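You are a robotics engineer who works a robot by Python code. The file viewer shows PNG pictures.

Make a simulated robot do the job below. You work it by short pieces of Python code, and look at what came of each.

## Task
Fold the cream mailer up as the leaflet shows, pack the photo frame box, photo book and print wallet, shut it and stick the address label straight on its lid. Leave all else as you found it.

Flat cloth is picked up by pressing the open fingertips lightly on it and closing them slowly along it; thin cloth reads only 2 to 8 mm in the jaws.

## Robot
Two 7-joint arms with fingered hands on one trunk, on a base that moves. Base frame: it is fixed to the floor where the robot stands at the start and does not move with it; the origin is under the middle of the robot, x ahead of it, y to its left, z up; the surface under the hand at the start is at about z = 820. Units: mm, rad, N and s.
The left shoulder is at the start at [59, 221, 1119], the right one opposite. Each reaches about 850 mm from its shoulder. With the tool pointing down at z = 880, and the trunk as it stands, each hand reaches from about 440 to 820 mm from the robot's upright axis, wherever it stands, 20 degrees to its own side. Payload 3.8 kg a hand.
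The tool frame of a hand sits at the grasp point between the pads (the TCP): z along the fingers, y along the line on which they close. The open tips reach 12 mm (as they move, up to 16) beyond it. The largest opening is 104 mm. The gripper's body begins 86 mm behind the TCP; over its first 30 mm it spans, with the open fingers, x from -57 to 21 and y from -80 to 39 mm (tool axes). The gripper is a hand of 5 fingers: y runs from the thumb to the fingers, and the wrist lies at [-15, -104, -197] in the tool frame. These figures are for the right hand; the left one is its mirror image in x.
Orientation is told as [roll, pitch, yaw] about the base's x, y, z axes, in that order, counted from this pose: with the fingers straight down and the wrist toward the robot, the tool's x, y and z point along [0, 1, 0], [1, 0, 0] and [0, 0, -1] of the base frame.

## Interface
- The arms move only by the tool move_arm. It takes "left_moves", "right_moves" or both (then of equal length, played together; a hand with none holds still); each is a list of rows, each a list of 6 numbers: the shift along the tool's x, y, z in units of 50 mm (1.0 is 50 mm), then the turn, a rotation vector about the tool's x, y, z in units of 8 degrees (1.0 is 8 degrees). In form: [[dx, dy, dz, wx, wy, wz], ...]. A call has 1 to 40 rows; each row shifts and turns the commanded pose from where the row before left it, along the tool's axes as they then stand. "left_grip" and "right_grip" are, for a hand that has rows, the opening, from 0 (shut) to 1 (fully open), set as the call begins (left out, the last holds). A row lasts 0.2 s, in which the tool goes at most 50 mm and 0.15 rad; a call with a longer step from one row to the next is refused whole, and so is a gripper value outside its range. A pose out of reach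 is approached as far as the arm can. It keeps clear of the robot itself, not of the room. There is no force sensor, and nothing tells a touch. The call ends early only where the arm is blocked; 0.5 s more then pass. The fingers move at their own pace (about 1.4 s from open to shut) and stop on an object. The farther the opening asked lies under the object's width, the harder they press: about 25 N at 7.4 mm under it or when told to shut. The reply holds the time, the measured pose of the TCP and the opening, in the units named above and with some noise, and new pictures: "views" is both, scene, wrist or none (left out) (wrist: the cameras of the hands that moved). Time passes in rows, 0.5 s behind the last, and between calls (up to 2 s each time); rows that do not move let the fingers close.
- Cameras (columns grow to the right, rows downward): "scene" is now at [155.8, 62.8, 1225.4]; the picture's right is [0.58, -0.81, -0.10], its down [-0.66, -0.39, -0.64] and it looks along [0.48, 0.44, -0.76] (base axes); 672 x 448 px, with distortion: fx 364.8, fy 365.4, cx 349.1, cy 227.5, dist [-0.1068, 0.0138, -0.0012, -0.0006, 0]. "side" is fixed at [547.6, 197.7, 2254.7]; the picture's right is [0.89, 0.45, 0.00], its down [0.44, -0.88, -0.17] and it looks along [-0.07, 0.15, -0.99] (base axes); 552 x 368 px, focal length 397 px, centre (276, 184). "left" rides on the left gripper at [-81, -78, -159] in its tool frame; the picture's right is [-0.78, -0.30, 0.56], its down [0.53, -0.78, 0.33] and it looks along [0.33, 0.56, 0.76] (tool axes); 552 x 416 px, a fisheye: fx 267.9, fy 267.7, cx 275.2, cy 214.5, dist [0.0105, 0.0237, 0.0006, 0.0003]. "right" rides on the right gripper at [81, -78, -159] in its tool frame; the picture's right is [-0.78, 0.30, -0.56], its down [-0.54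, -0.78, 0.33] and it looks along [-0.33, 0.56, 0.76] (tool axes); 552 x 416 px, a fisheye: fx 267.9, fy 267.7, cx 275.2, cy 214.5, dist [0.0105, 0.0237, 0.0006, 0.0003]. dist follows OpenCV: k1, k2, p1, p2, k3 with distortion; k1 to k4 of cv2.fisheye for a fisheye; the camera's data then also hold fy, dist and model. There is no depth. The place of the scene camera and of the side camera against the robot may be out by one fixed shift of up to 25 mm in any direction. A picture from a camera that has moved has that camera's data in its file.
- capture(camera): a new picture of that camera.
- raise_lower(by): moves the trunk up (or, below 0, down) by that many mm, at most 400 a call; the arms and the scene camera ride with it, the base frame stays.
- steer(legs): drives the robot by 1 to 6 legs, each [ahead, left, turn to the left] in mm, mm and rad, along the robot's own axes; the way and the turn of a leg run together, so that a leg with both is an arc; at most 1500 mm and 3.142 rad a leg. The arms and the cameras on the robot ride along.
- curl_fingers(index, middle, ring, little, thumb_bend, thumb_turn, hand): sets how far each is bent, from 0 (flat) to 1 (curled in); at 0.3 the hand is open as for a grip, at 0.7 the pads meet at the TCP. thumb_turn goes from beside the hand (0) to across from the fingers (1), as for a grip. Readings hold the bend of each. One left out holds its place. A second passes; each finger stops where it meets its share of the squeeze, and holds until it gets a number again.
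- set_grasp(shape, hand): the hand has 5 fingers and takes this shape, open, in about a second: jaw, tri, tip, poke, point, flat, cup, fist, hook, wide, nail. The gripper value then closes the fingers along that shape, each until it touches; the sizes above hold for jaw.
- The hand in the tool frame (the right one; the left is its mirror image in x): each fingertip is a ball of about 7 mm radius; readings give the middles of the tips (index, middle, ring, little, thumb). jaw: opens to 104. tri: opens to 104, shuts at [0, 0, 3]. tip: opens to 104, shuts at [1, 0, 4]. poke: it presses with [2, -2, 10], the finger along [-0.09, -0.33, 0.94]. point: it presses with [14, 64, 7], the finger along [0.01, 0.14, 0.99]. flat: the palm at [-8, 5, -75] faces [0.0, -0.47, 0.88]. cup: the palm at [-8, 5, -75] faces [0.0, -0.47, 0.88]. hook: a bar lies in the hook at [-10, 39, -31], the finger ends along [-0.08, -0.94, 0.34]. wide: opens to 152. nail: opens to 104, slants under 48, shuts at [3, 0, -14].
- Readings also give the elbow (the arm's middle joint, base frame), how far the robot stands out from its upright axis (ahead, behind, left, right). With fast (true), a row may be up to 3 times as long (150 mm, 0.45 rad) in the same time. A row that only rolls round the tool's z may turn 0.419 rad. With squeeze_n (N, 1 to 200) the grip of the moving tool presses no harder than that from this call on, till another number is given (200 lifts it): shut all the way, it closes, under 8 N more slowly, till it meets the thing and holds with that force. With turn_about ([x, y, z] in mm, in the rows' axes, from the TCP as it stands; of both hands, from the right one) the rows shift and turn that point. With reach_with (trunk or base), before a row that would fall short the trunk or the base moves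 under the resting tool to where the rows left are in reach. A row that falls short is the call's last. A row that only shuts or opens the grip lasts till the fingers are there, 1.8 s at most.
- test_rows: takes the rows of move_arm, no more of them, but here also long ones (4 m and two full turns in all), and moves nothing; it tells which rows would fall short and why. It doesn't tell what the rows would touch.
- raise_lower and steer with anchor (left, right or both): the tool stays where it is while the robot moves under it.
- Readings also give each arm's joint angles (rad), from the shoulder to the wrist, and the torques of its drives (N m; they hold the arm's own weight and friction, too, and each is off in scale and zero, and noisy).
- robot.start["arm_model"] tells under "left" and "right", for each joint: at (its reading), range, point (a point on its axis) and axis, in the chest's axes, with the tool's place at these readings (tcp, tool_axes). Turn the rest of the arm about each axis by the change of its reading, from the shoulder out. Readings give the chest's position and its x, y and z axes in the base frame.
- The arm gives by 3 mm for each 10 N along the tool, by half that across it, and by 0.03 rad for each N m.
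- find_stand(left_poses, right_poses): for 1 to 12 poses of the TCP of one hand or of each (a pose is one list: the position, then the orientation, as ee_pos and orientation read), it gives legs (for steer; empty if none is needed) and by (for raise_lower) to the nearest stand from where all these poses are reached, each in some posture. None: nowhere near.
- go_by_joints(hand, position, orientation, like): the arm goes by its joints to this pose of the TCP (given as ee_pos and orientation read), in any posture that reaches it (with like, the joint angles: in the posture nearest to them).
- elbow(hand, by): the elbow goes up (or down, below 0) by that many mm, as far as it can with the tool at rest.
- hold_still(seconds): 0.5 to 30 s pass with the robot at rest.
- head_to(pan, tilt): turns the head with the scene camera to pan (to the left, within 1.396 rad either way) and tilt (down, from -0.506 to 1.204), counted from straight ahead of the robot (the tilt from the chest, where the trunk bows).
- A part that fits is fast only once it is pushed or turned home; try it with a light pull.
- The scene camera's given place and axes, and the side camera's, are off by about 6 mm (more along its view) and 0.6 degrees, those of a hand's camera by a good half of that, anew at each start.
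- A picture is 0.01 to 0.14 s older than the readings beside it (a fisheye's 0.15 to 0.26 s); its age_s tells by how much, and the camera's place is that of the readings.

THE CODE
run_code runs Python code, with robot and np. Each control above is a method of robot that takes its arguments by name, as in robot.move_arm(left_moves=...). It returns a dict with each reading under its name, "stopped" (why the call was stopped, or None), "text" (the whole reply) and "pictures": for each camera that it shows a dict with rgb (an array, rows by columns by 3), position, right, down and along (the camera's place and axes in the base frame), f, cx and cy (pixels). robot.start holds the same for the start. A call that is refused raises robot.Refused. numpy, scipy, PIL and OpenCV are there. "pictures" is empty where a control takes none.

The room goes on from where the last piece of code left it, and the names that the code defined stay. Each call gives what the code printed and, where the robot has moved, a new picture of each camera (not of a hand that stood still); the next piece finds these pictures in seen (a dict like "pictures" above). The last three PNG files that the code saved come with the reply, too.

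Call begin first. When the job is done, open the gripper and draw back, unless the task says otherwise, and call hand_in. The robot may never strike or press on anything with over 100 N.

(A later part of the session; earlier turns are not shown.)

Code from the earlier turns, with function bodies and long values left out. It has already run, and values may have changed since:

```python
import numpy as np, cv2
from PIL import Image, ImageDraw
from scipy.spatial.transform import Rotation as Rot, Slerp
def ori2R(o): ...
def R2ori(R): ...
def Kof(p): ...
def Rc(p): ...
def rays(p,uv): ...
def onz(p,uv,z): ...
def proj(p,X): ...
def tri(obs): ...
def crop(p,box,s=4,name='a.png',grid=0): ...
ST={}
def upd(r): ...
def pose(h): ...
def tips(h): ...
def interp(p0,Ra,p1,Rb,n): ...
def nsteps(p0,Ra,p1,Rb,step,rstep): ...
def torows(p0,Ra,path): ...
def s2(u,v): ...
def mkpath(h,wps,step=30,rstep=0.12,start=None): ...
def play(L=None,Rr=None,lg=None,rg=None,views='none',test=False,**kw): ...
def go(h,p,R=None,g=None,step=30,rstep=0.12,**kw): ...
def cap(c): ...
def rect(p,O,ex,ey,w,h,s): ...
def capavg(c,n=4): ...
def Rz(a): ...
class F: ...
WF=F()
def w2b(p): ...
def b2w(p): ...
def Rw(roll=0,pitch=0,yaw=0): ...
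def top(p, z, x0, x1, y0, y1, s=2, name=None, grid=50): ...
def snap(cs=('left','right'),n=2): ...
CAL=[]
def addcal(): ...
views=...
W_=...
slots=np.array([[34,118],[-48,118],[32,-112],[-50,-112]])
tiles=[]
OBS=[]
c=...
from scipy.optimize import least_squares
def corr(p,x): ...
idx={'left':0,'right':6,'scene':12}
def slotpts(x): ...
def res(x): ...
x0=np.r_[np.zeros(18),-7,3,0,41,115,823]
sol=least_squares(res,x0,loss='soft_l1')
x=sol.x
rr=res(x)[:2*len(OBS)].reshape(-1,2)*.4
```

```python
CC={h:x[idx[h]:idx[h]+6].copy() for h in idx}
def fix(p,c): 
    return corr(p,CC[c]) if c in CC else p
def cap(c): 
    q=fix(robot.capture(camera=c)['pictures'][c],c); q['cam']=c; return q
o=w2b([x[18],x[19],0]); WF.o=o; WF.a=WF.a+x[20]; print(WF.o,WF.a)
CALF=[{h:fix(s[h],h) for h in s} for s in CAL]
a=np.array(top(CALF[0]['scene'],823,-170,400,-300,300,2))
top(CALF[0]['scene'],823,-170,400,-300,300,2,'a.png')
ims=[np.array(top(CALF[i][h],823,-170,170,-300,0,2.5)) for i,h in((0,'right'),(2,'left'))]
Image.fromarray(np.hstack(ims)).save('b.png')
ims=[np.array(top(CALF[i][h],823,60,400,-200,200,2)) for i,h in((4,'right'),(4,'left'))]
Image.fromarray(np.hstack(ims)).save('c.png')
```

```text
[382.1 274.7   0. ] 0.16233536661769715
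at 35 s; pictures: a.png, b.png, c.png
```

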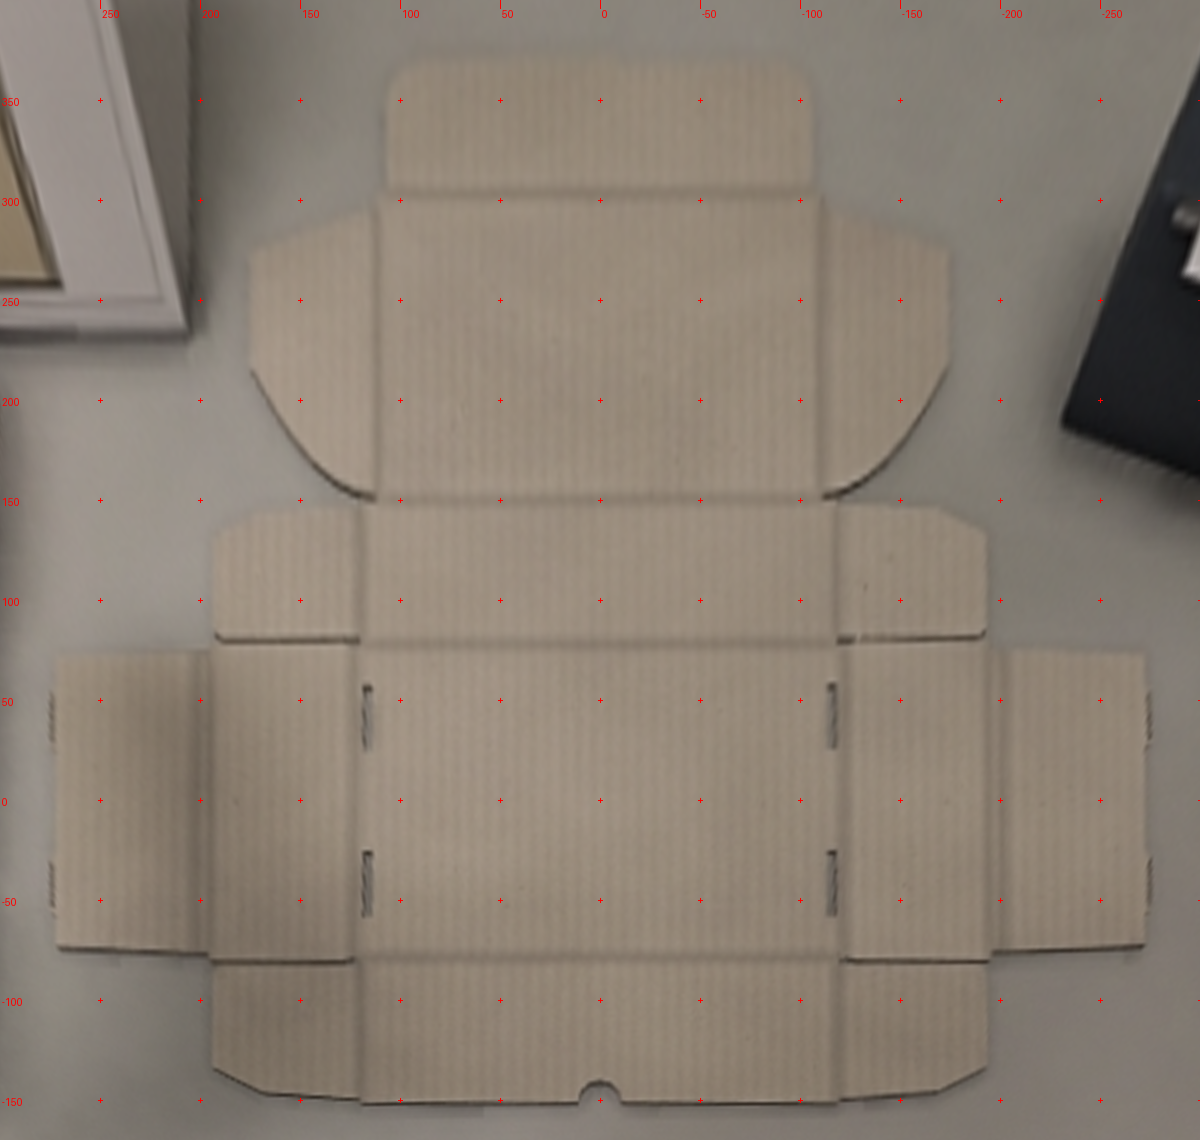

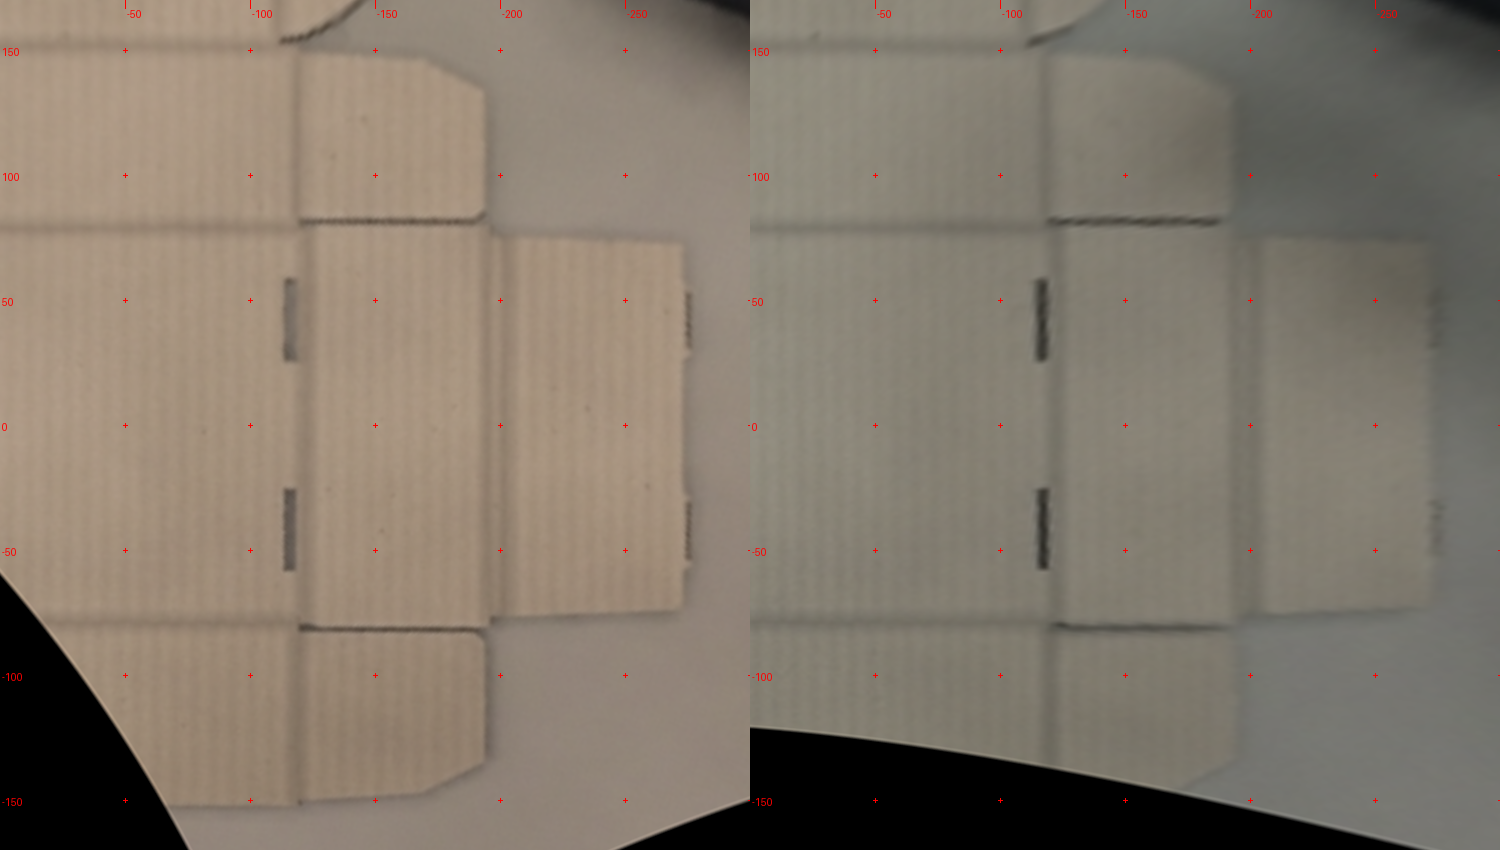

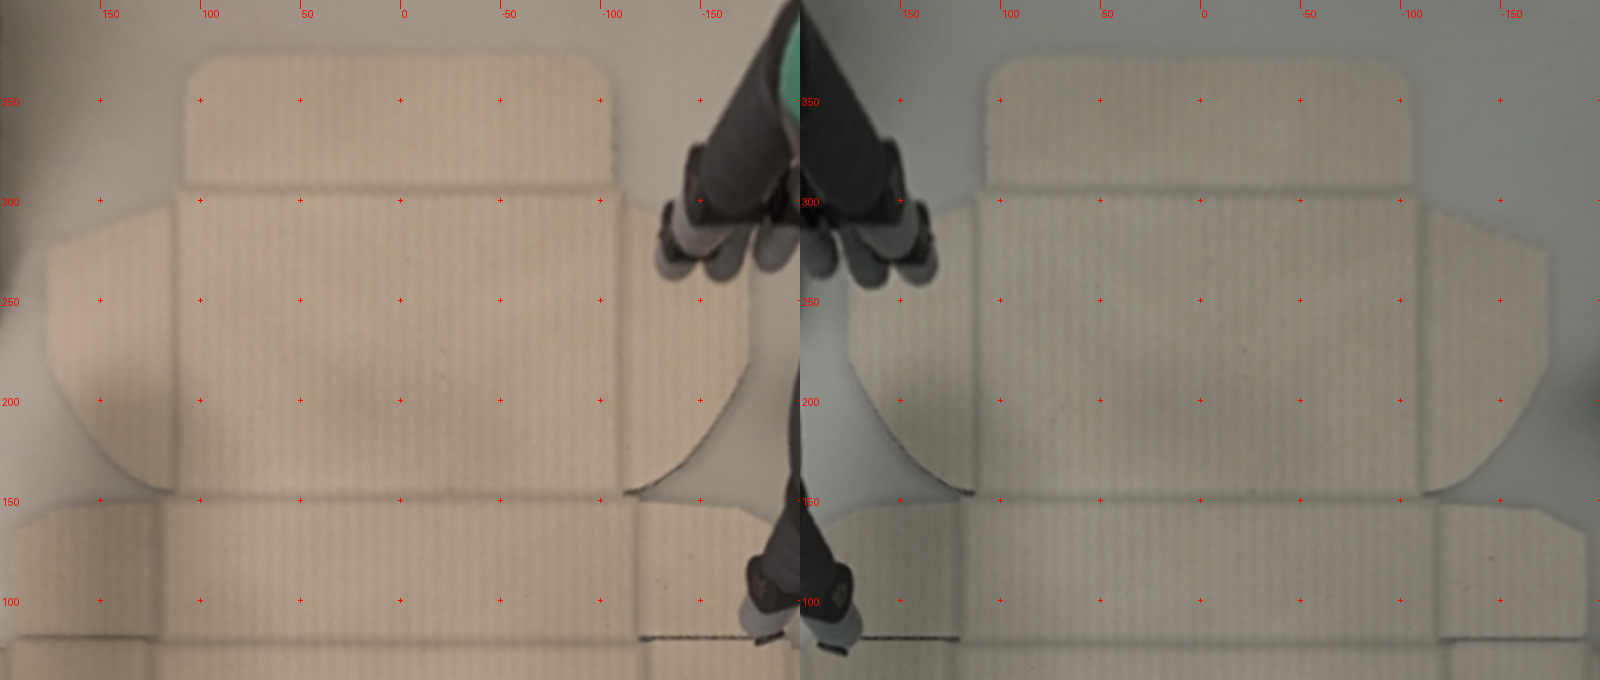

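```python
play(mkpath('left',[(w2b([0,120,930]),Rw(0,0,-60))]),mkpath('right',[(w2b([0,-120,930]),Rw(0,0,0))]),test=True)
FT={}
for b in (0,0.1,0.2,0.3,0.4,0.5,0.6,0.7,0.8,0.9,1.0):
    r=upd(robot.curl_fingers(index=b,middle=b,ring=b,little=b,thumb_bend=0.0,thumb_turn=1-b,hand='right'))
    FT[b]=np.array(r['right_fingertips']); print(b,r['right_bend'],r['right_fingertips'])
r=upd(robot.curl_fingers(index=0.2,middle=0.2,ring=0.2,little=0.2,hand='right'))
for b in (0,0.15,0.3,0.5,0.7,0.85,1.0):
    r=upd(robot.curl_fingers(thumb_bend=b,thumb_turn=0.97,hand='right'));print(b,r['right_bend'],r['right_fingertips'][4])
r=upd(robot.curl_fingers(thumb_bend=0.3,hand='right'))
r=upd(robot.set_grasp(shape='nail',hand='right'));print(r['right_bend'],r['right_fingertips'],r['right_width'])
ims=[]
for g in (0.6,0.45,0.3,0.1):
    r=upd(robot.move_arm(right_moves=[[0]*6],right_grip=g)); print(g,r['right_bend'],r['right_fingertips'],r['right_width'])
    p=cap('right'); ims.append(np.array(crop(p,(200,150,400,370),3,None)))
Image.fromarray(np.vstack([np.hstack(ims[:2]),np.hstack(ims[2:])])).save('a.png')
```

```text
every row is in reach
left fingertips at the last pose, as now bent (base frame): [[393.0, 344.0, 925.0], [406.0, 354.0, 924.0], [420.0, 364.0, 928.0], [430.0, 376.0, 947.0], [323.0, 439.0, 926.0]]
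right fingertips at the last pose, as now bent (base frame): [[459.0, 170.0, 926.0], [462.0, 154.0, 925.0], [465.0, 137.0, 929.0], [465.0, 122.0, 948.0], [344.0, 146.0, 927.0]]
0 [0.14, 0.06, 0.0, 0.13, 0.01, 0.95] [[10.1, 82.5, -10.7], [-9.9, 98.4, -14.3], [-32.6, 98.8, -23.8], [-50.3, 68.5, -27.4], [1.7, -77.3, -6.5]]
0.1 [0.09, 0.1, 0.1, 0.08, 0.03, 0.85] [[9.5, 86.2, -12.9], [-10.4, 92.0, -7.9], [-30.5, 87.7, -14.2], [-49.5, 70.7, -30.1], [17.5, -79.4, -7.7]]
0.2 [0.19, 0.2, 0.2, 0.22, 0.0, 0.79] [[8.0, 73.0, -4.4], [-11.1, 76.7, 0.2], [-29.7, 74.6, -6.0], [-44.8, 62.4, -22.4], [32.5, -80.2, -11.6]]
0.3 [0.3, 0.3, 0.3, 0.3, 0.1, 0.67] [[6.0, 58.6, 2.8], [-10.3, 59.2, 4.1], [-26.9, 60.3, -0.1], [-43.4, 56.4, -19.1], [45.2, -75.4, -13.2]]
0.4 [0.31, 0.4, 0.4, 0.4, 0.01, 0.57] [[6.0, 56.7, 3.0], [-11.3, 45.6, 4.3], [-27.7, 46.7, 0.7], [-41.4, 48.4, -13.7], [59.2, -75.9, -23.3]]
0.5 [0.36, 0.5, 0.5, 0.42, 0.0, 0.52] [[7.0, 51.5, 5.0], [-10.5, 32.5, 4.2], [-27.2, 33.9, 0.0], [-44.9, 46.1, -13.7], [70.1, -73.5, -31.8]]
0.6 [0.6, 0.59, 0.6, 0.59, 0.0, 0.4] [[5.5, 20.2, 3.8], [-11.1, 20.9, 4.2], [-27.2, 20.5, -0.8], [-43.8, 23.7, -12.4], [82.0, -70.1, -41.5]]
0.7 [0.69, 0.7, 0.7, 0.7, 0.0, 0.3] [[5.6, 7.1, 4.0], [-10.6, 7.1, 4.5], [-27.8, 6.8, 0.7], [-43.3, 9.6, -12.7], [92.1, -64.5, -52.2]]
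0.8 [0.76, 0.79, 0.78, 0.78, 0.0, 0.21] [[4.8, -6.5, -4.7], [-9.7, -8.9, -13.2], [-24.9, -9.5, -16.0], [-38.0, -5.9, -24.0], [99.4, -58.8, -64.2]]
0.9 [0.83, 0.89, 0.88, 0.87, 0.0, 0.14] [[5.0, -16.3, -22.2], [-9.7, -14.5, -35.5], [-22.9, -19.2, -38.0], [-33.4, -14.8, -42.3], [103.9, -53.1, -76.8]]
1.0 [0.91, 0.99, 0.97, 0.96, 0.03, 0.0] [[3.5, -16.6, -39.6], [-9.5, -7.5, -56.7], [-24.1, -14.8, -57.7], [-33.6, -14.8, -60.0], [106.4, -45.0, -89.7]]
0 [0.42, 0.43, 0.44, 0.55, 0.07, 0.32] [88.7, -64.4, -46.3]
0.15 [0.28, 0.26, 0.28, 0.32, 0.24, 0.8] [26.6, -70.7, -5.5]
0.3 [0.2, 0.2, 0.2, 0.21, 0.23, 0.95] [5.0, -60.5, 1.5]
0.5 [0.2, 0.2, 0.2, 0.21, 0.33, 0.97] [3.0, -45.9, 4.6]
0.7 [0.2, 0.2, 0.2, 0.22, 0.72, 0.99] [3.8, -11.1, 4.2]
0.85 [0.2, 0.2, 0.2, 0.19, 0.99, 0.75] [12.1, 15.2, -10.0]
1.0 [0.2, 0.2, 0.2, 0.19, 1.0, 0.52] [25.6, 23.5, -16.2]
[0.31, 0.92, 0.93, 0.93, 0.34, 0.96] [[-0.1, 59.3, 2.1], [-8.7, -4.3, -44.5], [-24.7, -6.8, -51.7], [-36.8, -9.0, -57.1], [1.4, -58.6, 2.4]] 91.9
0.6 [0.49, 0.93, 0.95, 0.96, 0.38, 1.0] [[-0.4, 38.1, -2.6], [-8.8, -3.7, -47.0], [-24.5, -7.0, -55.3], [-36.1, -7.9, -61.7], [-0.9, -37.7, -3.6]] 62.1
0.45 [0.63, 0.93, 0.95, 0.96, 0.4, 1.0] [[1.7, 29.5, -14.1], [-8.8, -4.1, -47.9], [-25.0, -6.5, -56.2], [-37.1, -8.6, -62.2], [0.5, -29.6, -14.0]] 44.3
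0.3 [0.7, 0.93, 0.95, 0.96, 0.5, 1.0] [[1.7, 23.1, -12.8], [-9.0, -4.4, -46.9], [-24.9, -8.4, -54.5], [-36.2, -7.6, -62.2], [1.8, -22.7, -14.4]] 31.0
0.1 [0.74, 0.93, 0.95, 0.96, 0.5, 1.0] [[4.0, 11.1, -13.5], [-9.0, -4.4, -46.9], [-24.9, -8.4, -54.5], [-36.2, -7.6, -62.2], [3.0, -13.8, -14.7]] 10.3
at 65 s; pictures: scene, right, side, a.png
```

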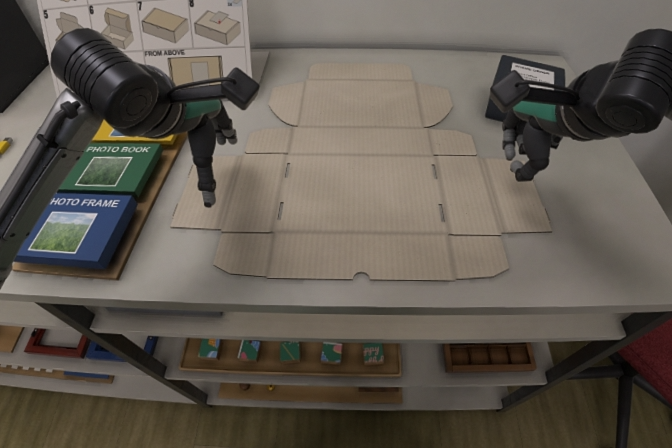

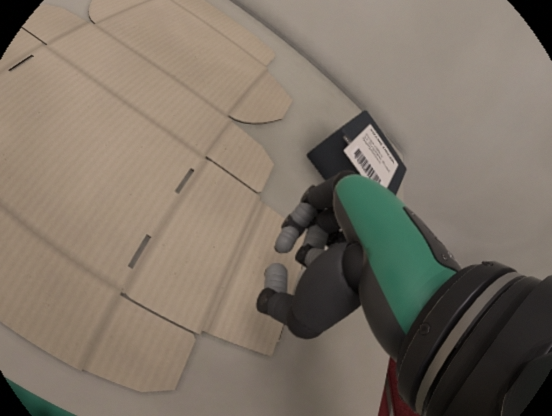

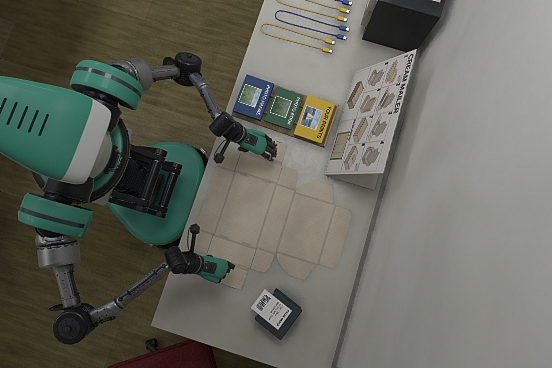

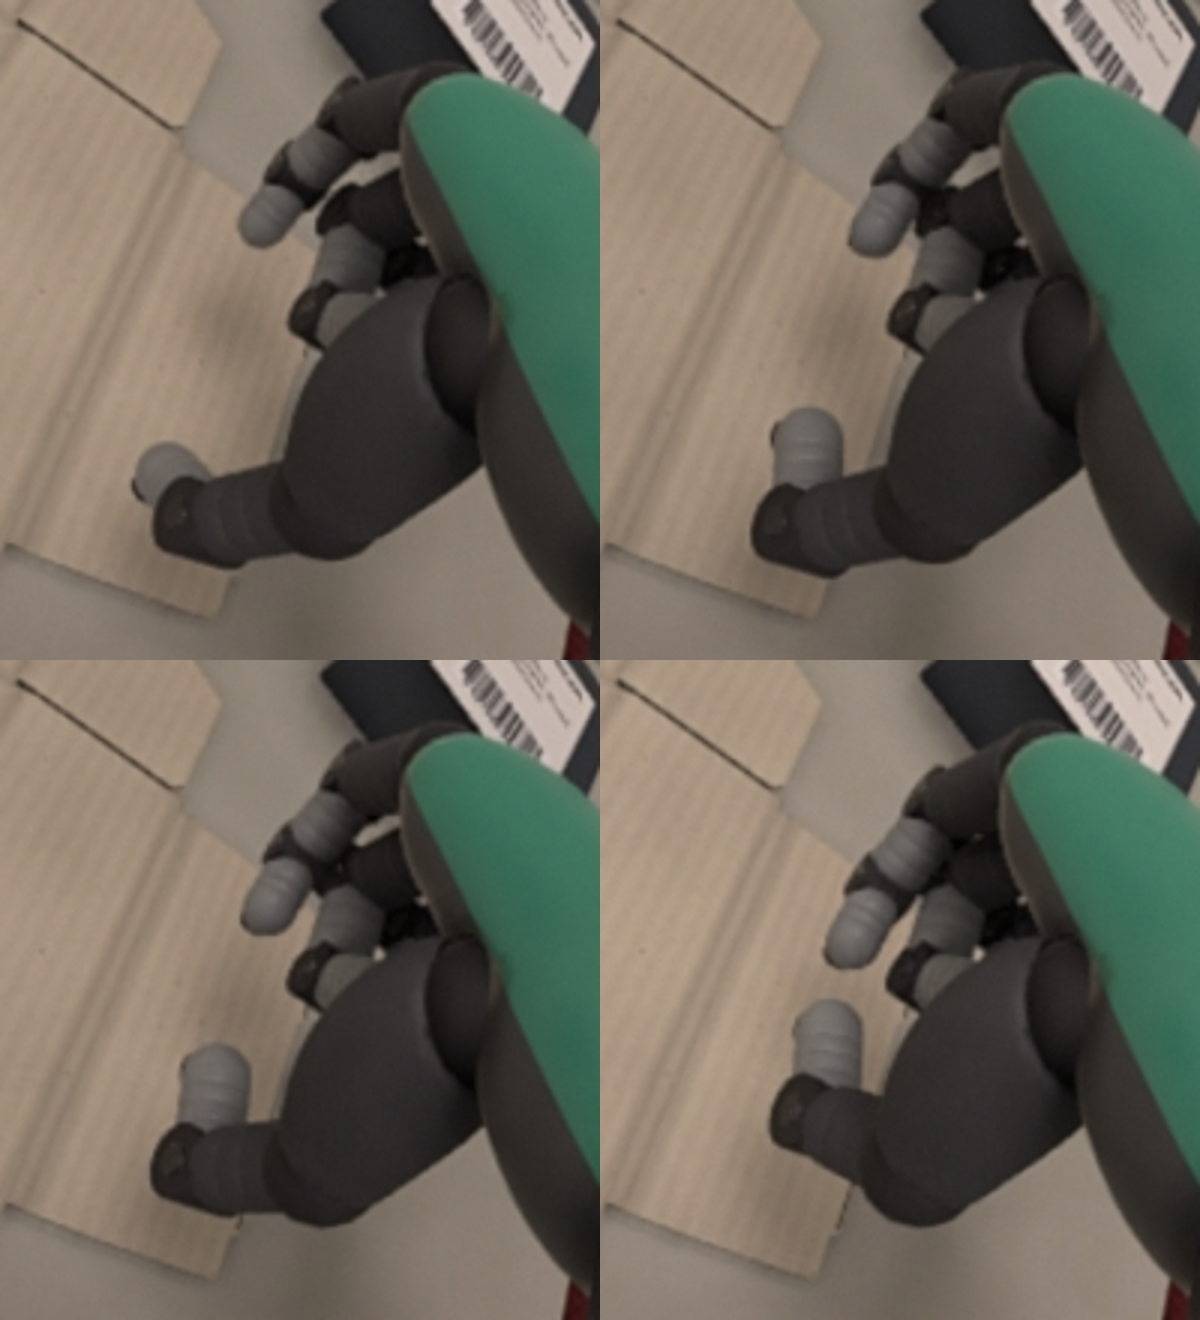

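```python
print(b2w(CALF[0]['scene']['position']))
P=mkpath('right',[(w2b([-120,-100,1020]),Rw(0,0,40)),(w2b([-170,20,1100]),Rw(0,0,88))])
t=play(None,P,test=True)
go('left',w2b([-30,260,960]),Rw(0,0,0))
if t['text'].startswith('every'):
    play(None,P,rg=0.4)
    upd(robot.head_to(pan=0,tilt=0.25))
    def sideview(name=None,s=4):
        upd(robot.hold_still(seconds=0.5)); p=capavg('scene',2); tp,R=pose('right')
        im=Image.fromarray(rect(p,tp+R@[3,130,-160],R@[0,-1,0],R@[0,0,1],250,190,s)); d=ImageDraw.Draw(im)
        for y in range(-100,121,20):
            for z in range(-140,21,20):
                X,Y=(130-y)*s,(z+160)*s; d.ellipse([X-1,Y-1,X+1,Y+1],fill=(255,0,0))
            d.text(((130-y)*s,0),str(y),fill=(255,0,0))
        for z in range(-140,21,20): d.text((0,(z+160)*s),str(z),fill=(255,0,0))
        for t in np.array(ST['right_fingertips'])[[0,4]]:
            X,Y=(130-t[1])*s,(t[2]+160)*s; d.ellipse([X-7*s,Y-7*s,X+7*s,Y+7*s],outline=(0,255,255))
        if name: im.save(name)
        return np.array(im)
    sideview('a.png',5)
```

```text
[-372.1   11.1 1228.3]
every row is in reach
right fingertips at the last pose, as now bent (base frame): [[206.0, 276.0, 1113.0], [221.0, 262.0, 1146.0], [237.0, 261.0, 1154.0], [248.0, 261.0, 1161.0], [210.0, 252.0, 1114.0]]
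left err [-1.7 -3.4 -1. ] rot 0.005 w 103.7 t 66.9
right err [-1.7 -3.8 -0.1] rot 0.009 w 40.6 t 70.5
at 72 s; pictures: scene, right, left, side, a.png
```

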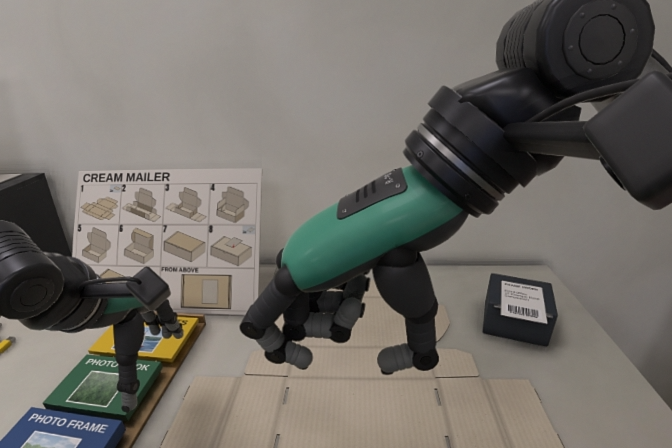

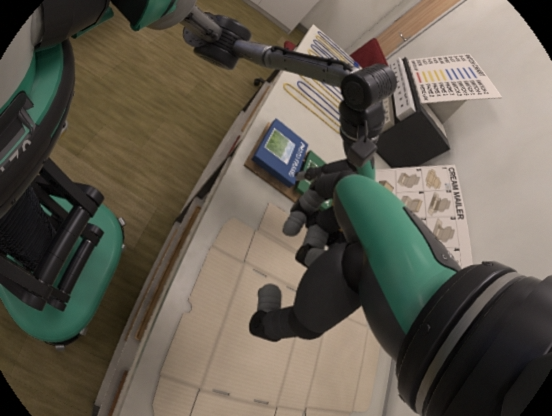

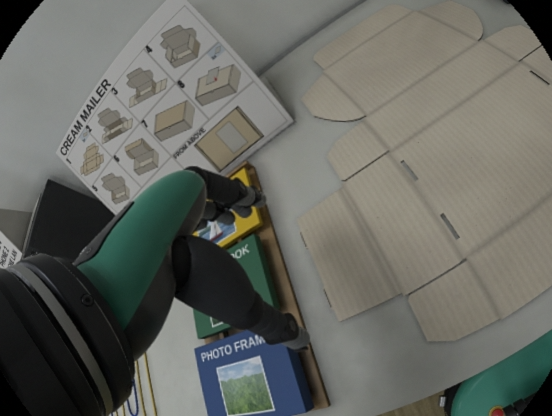

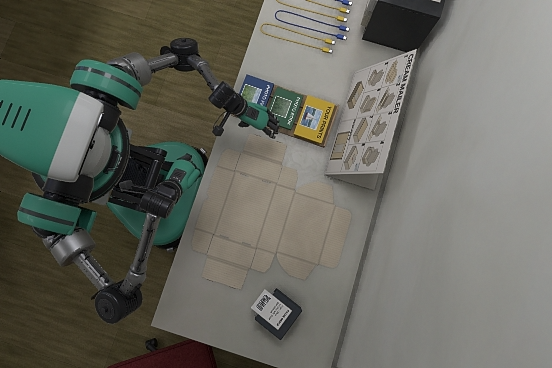

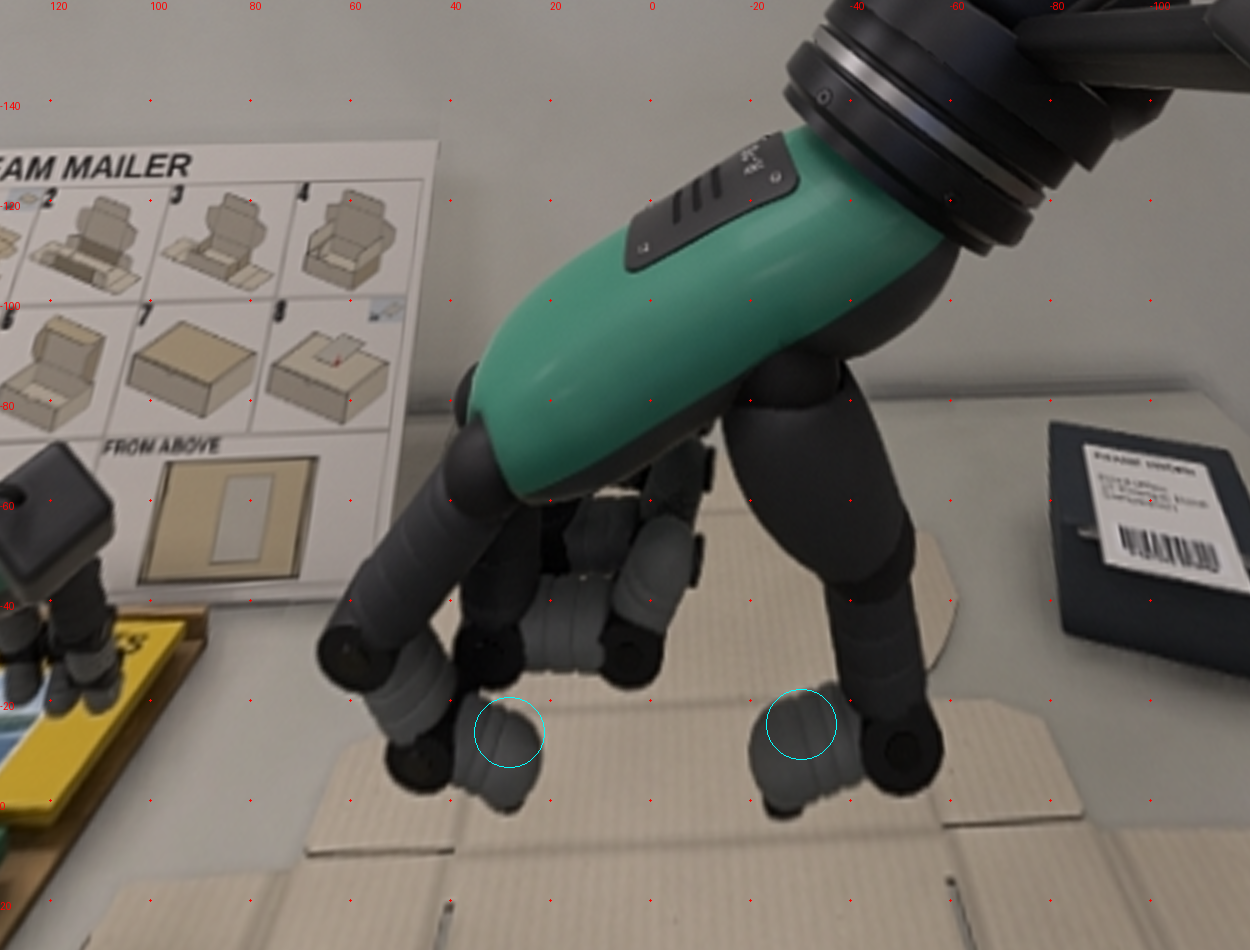

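```python
c=cap('scene')['position']; tp=w2b([-170,11,1130])
xx=c-(tp+np.array([0,0,10])); xx/=np.linalg.norm(xx); yy=Rz(WF.a)@[0,1,0]; yy=yy-xx*(xx@yy); yy/=np.linalg.norm(yy)
Rs=np.c_[xx,yy,np.cross(xx,yy)]
P=mkpath('right',[(tp,Rs)])
t=play(None,P,test=True)
if t['text'].startswith('every'):
    play(None,P)
    ims=[sideview(s=3)]; 
    for sh,g in(('jaw',1),('jaw',0.05),('point',None),('poke',None),('flat',None),('hook',1),('tip',0.2)):
        upd(robot.set_grasp(shape=sh,hand='right'))
        if g is not None: upd(robot.move_arm(right_moves=[[0]*6],right_grip=g))
        upd(robot.hold_still(seconds=1))
        ims.append(sideview(s=3)); print(sh,g,ST['right_bend'],ST['right_fingertips'])
    Image.fromarray(np.vstack([np.hstack(ims[:2]),np.hstack(ims[2:4])])).save('a.png')
    Image.fromarray(np.vstack([np.hstack(ims[4:6]),np.hstack(ims[6:8])])).save('b.png')
```

```text
every row is in reach
right fingertips at the last pose, as now bent (base frame): [[218.0, 289.0, 1142.0], [251.0, 262.0, 1162.0], [268.0, 262.0, 1158.0], [281.0, 263.0, 1157.0], [227.0, 233.0, 1143.0]]
right err [2.3 2.2 0.4] rot 0.004 w 40.6 t 74.0
jaw 1 [0.31, 0.3, 0.3, 0.3, 0.34, 0.97] [[6.0, 57.2, 3.3], [-11.0, 59.2, 4.1], [-26.7, 60.6, -0.4], [-42.6, 57.8, -19.3], [-0.5, -59.2, 2.0]]
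jaw 0.05 [0.69, 0.68, 0.68, 0.68, 0.68, 1.0] [[5.1, 10.8, 3.8], [-11.3, 9.8, 4.0], [-27.2, 10.3, 1.0], [-43.4, 12.1, -13.0], [0.2, -10.0, 2.7]]
point None [0.29, 1.0, 1.0, 1.0, 0.98, 0.87] [[14.0, 62.8, -0.7], [-8.8, -7.1, -57.6], [-25.2, -10.3, -62.5], [-36.3, -10.4, -66.9], [17.8, 31.3, -27.4]]
poke None [0.71, 0.93, 0.95, 0.96, 1.0, 1.0] [[1.9, 1.0, 2.8], [-9.2, -4.3, -47.0], [-25.1, -6.9, -54.7], [-36.8, -9.1, -62.4], [5.7, -3.6, -41.3]]
flat None [0.02, 0.0, 0.0, 0.01, 0.7, 0.0] [[10.4, 92.8, -20.7], [-11.3, 106.0, -20.0], [-32.0, 97.3, -23.7], [-53.6, 75.3, -36.4], [40.8, 56.0, -47.1]]
hook 1 [0.59, 0.52, 0.57, 0.67, 0.75, 0.13] [[8.2, 33.2, -15.9], [-10.4, 37.3, -10.4], [-28.8, 31.0, -14.9], [-47.0, 21.1, -30.0], [49.6, 49.7, -41.6]]
tip 0.2 [0.62, 0.93, 0.95, 0.96, 0.62, 1.0] [[-0.4, 17.6, 4.2], [-9.4, -3.4, -47.0], [-24.9, -7.9, -55.9], [-35.7, -7.3, -62.0], [-0.1, -19.0, 3.1]]
at 98 s; pictures: scene, right, side, a.png, b.png
```

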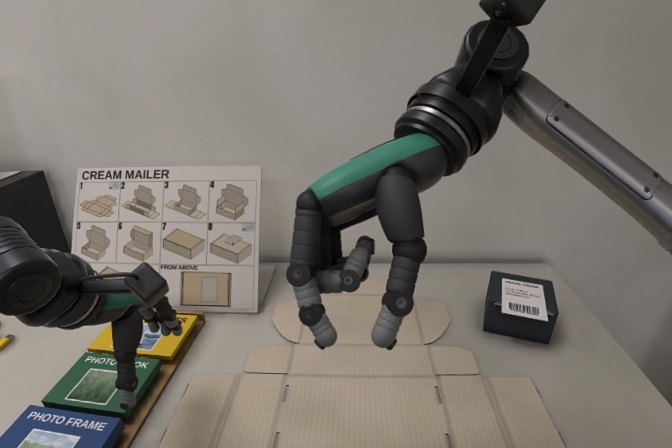

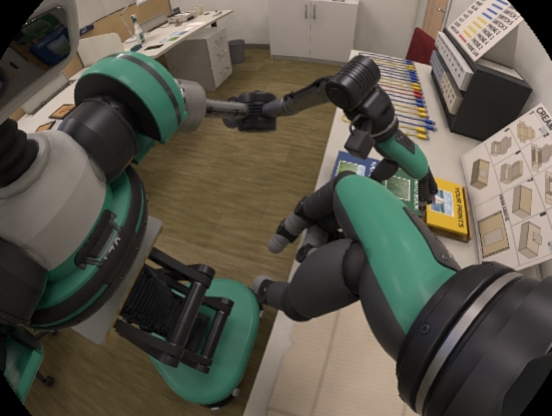

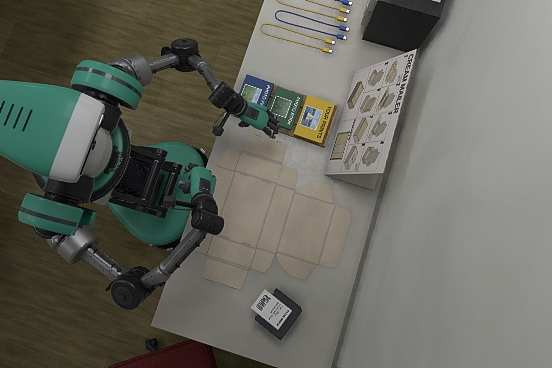

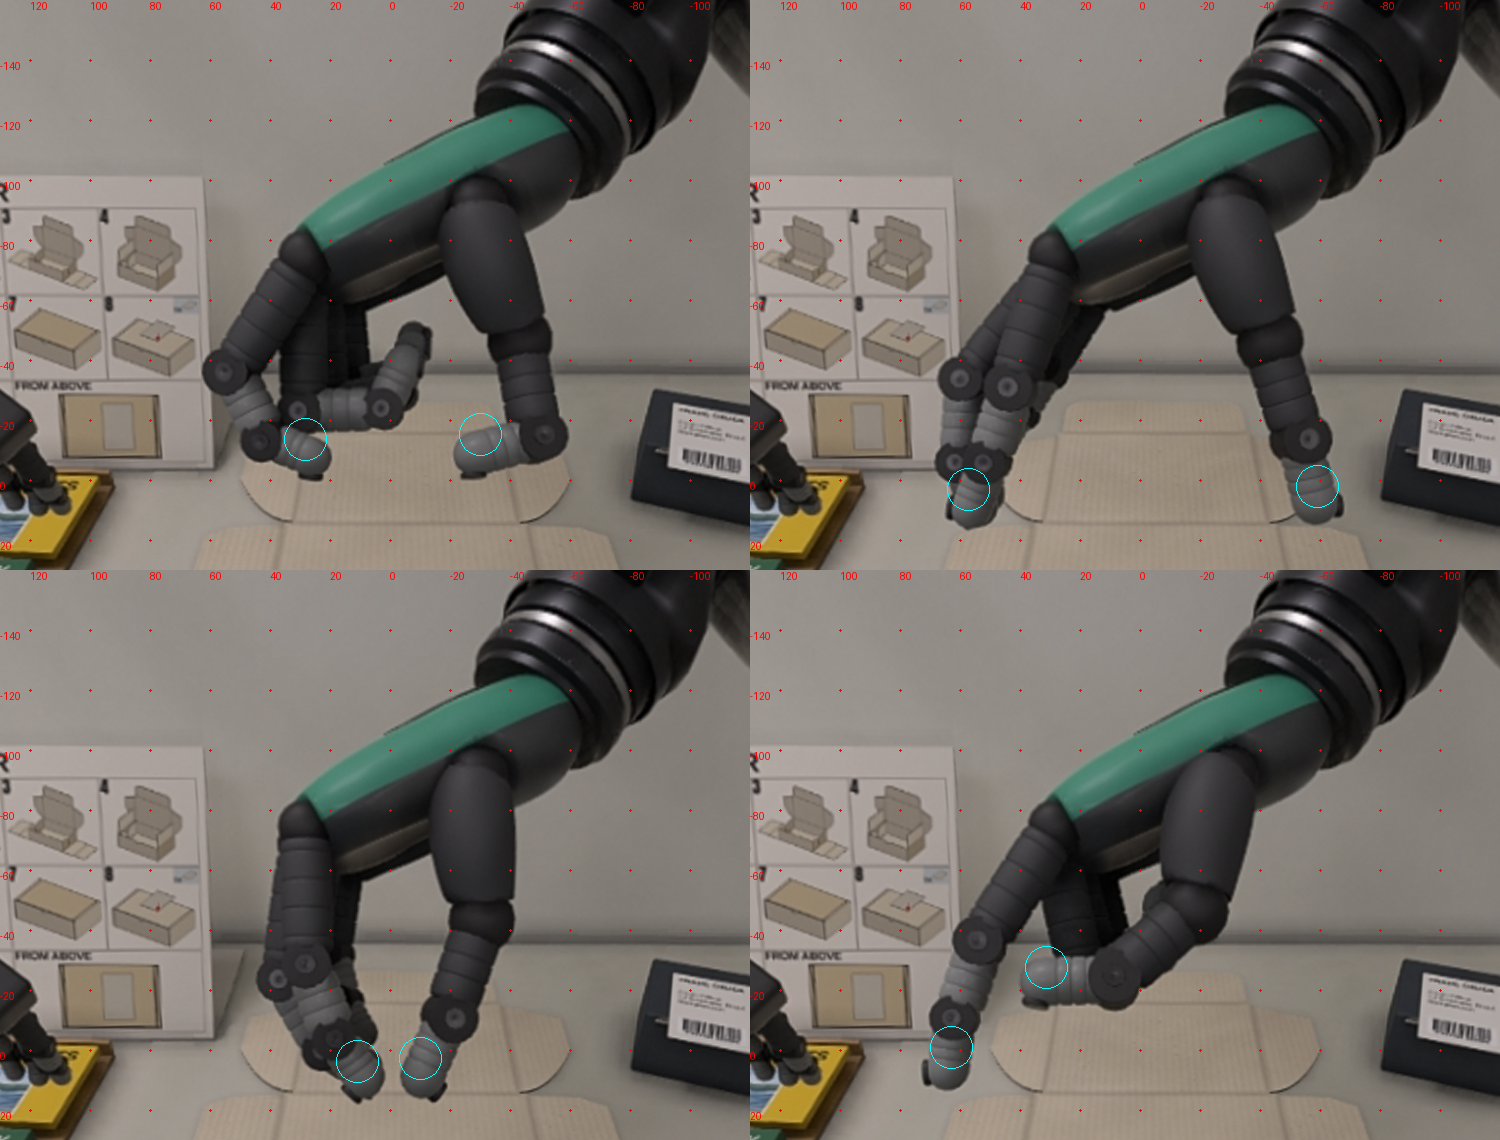

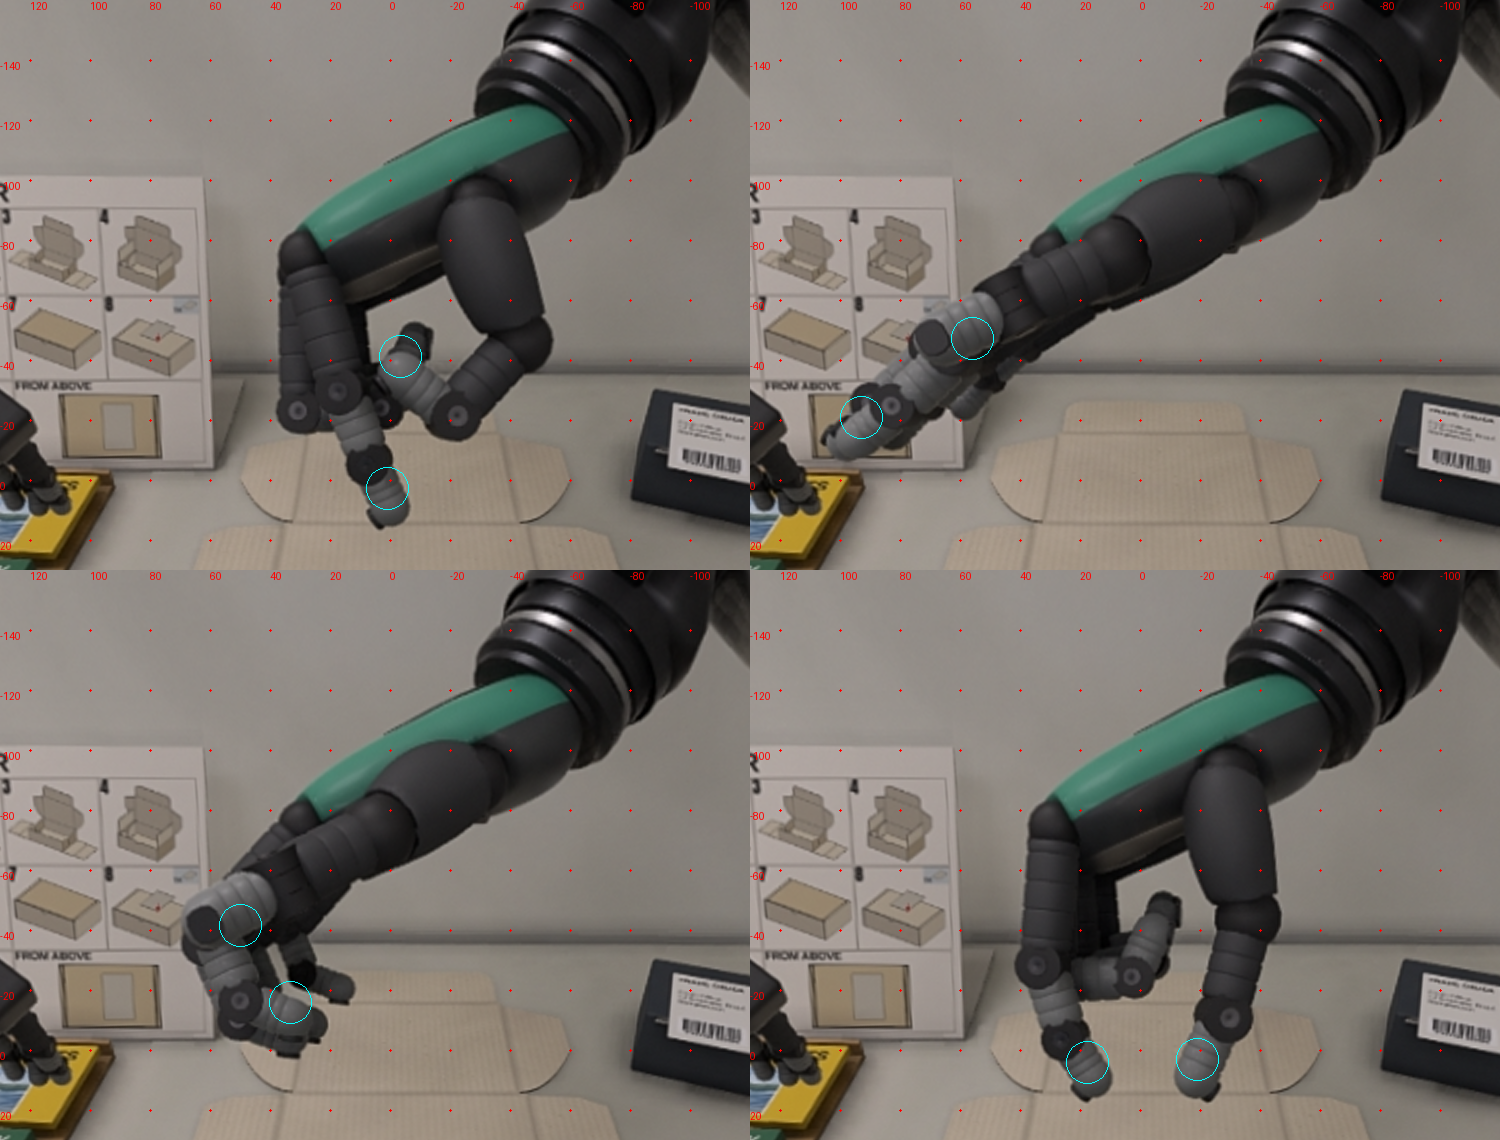

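```python
upd(robot.set_grasp(shape='nail',hand='right'))
play(None,mkpath('right',[(w2b([-150,-60,1050]),Rw(0,0,60)),(w2b([-100,-100,950]),Rw(0,0,0))]),rg=0.4)
upd(robot.head_to(pan=0,tilt=0.75))
MT={}
for h in('left','right'):
    ts=[s[h]['tool'][1].T@(s[h]['position']-s[h]['tool'][0]) for s in CAL]
    Rs_=Rot.from_matrix([s[h]['tool'][1].T@Rc(s[h]) for s in CAL]).mean().as_matrix()
    MT[h]=(np.mean(ts,0),Rs_); print(h,MT[h][0],np.std(ts,0))
def campose(h,raw=None):
    raw=raw or robot.capture(camera=h)['pictures'][h]
    R=Rot.from_matrix(Rc(raw)@MT[h][1].T).as_matrix(); return raw['position']-R@MT[h][0],R
np.set_printoptions(precision=2)
for i in range(6):
    d=[0,0,0] if i<3 else [0,0,0.1]
    upd(robot.move_arm(right_moves=[d+[0,0,0]]))
    p,R=campose('right'); print(b2w(pose('right')[0]),b2w(p),R2ori(R)*1000,np.array(ST['right_orientation'])*1000,ST['right_joint torques'])
np.set_printoptions(precision=1)
```

```text
right err [ 0.4  1.6 -1.8] rot 0.004 w 41.8 t 103.2
left [ -82.1  -78.3 -157.8] [1.1 0.7 0.8]
right [  81.   -77.7 -157.7] [1.  0.8 0.6]
[-99.49 -98.81 948.4 ] [-99.68 -98.15 949.32] [  2.43  -4.59 160.93] [ -2.  -3. 160.] [12.33, 1.22, 6.67, -0.24, -0.77, 0.14, 0.06]
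[-99.59 -98.8  948.4 ] [-99.69 -98.25 949.32] [  2.43  -4.59 160.93] [ -2.  -3. 160.] [12.43, 1.23, 6.68, -0.26, -0.79, 0.12, 0.05]
[-99.59 -98.8  948.4 ] [-99.7  -98.26 949.32] [  2.4   -4.55 160.93] [ -2.  -3. 160.] [12.37, 1.22, 6.63, -0.25, -0.8, 0.12, 0.06]
[-99.74 -99.68 944.6 ] [-100.16  -99.09  944.53] [  1.11  -4.64 159.86] [  0.  -5. 160.] [12.06, 1.68, 6.46, 0.02, -0.88, 0.07, 0.11]
[-100.39 -100.59  939.4 ] [ -99.93 -100.74  939.5 ] [  0.6   -2.43 160.33] [ -2.  -3. 160.] [12.86, 1.61, 7.0, 0.2, -0.73, 0.05, 0.08]
[-100.05 -100.34  935.3 ] [-101.18  -98.74  935.67] [  1.15  -3.88 160.84] [  0.  -3. 160.] [11.87, 0.79, 6.42, -0.41, -0.89, 0.2, 0.04]
at 107 s; pictures: scene, right, side
```

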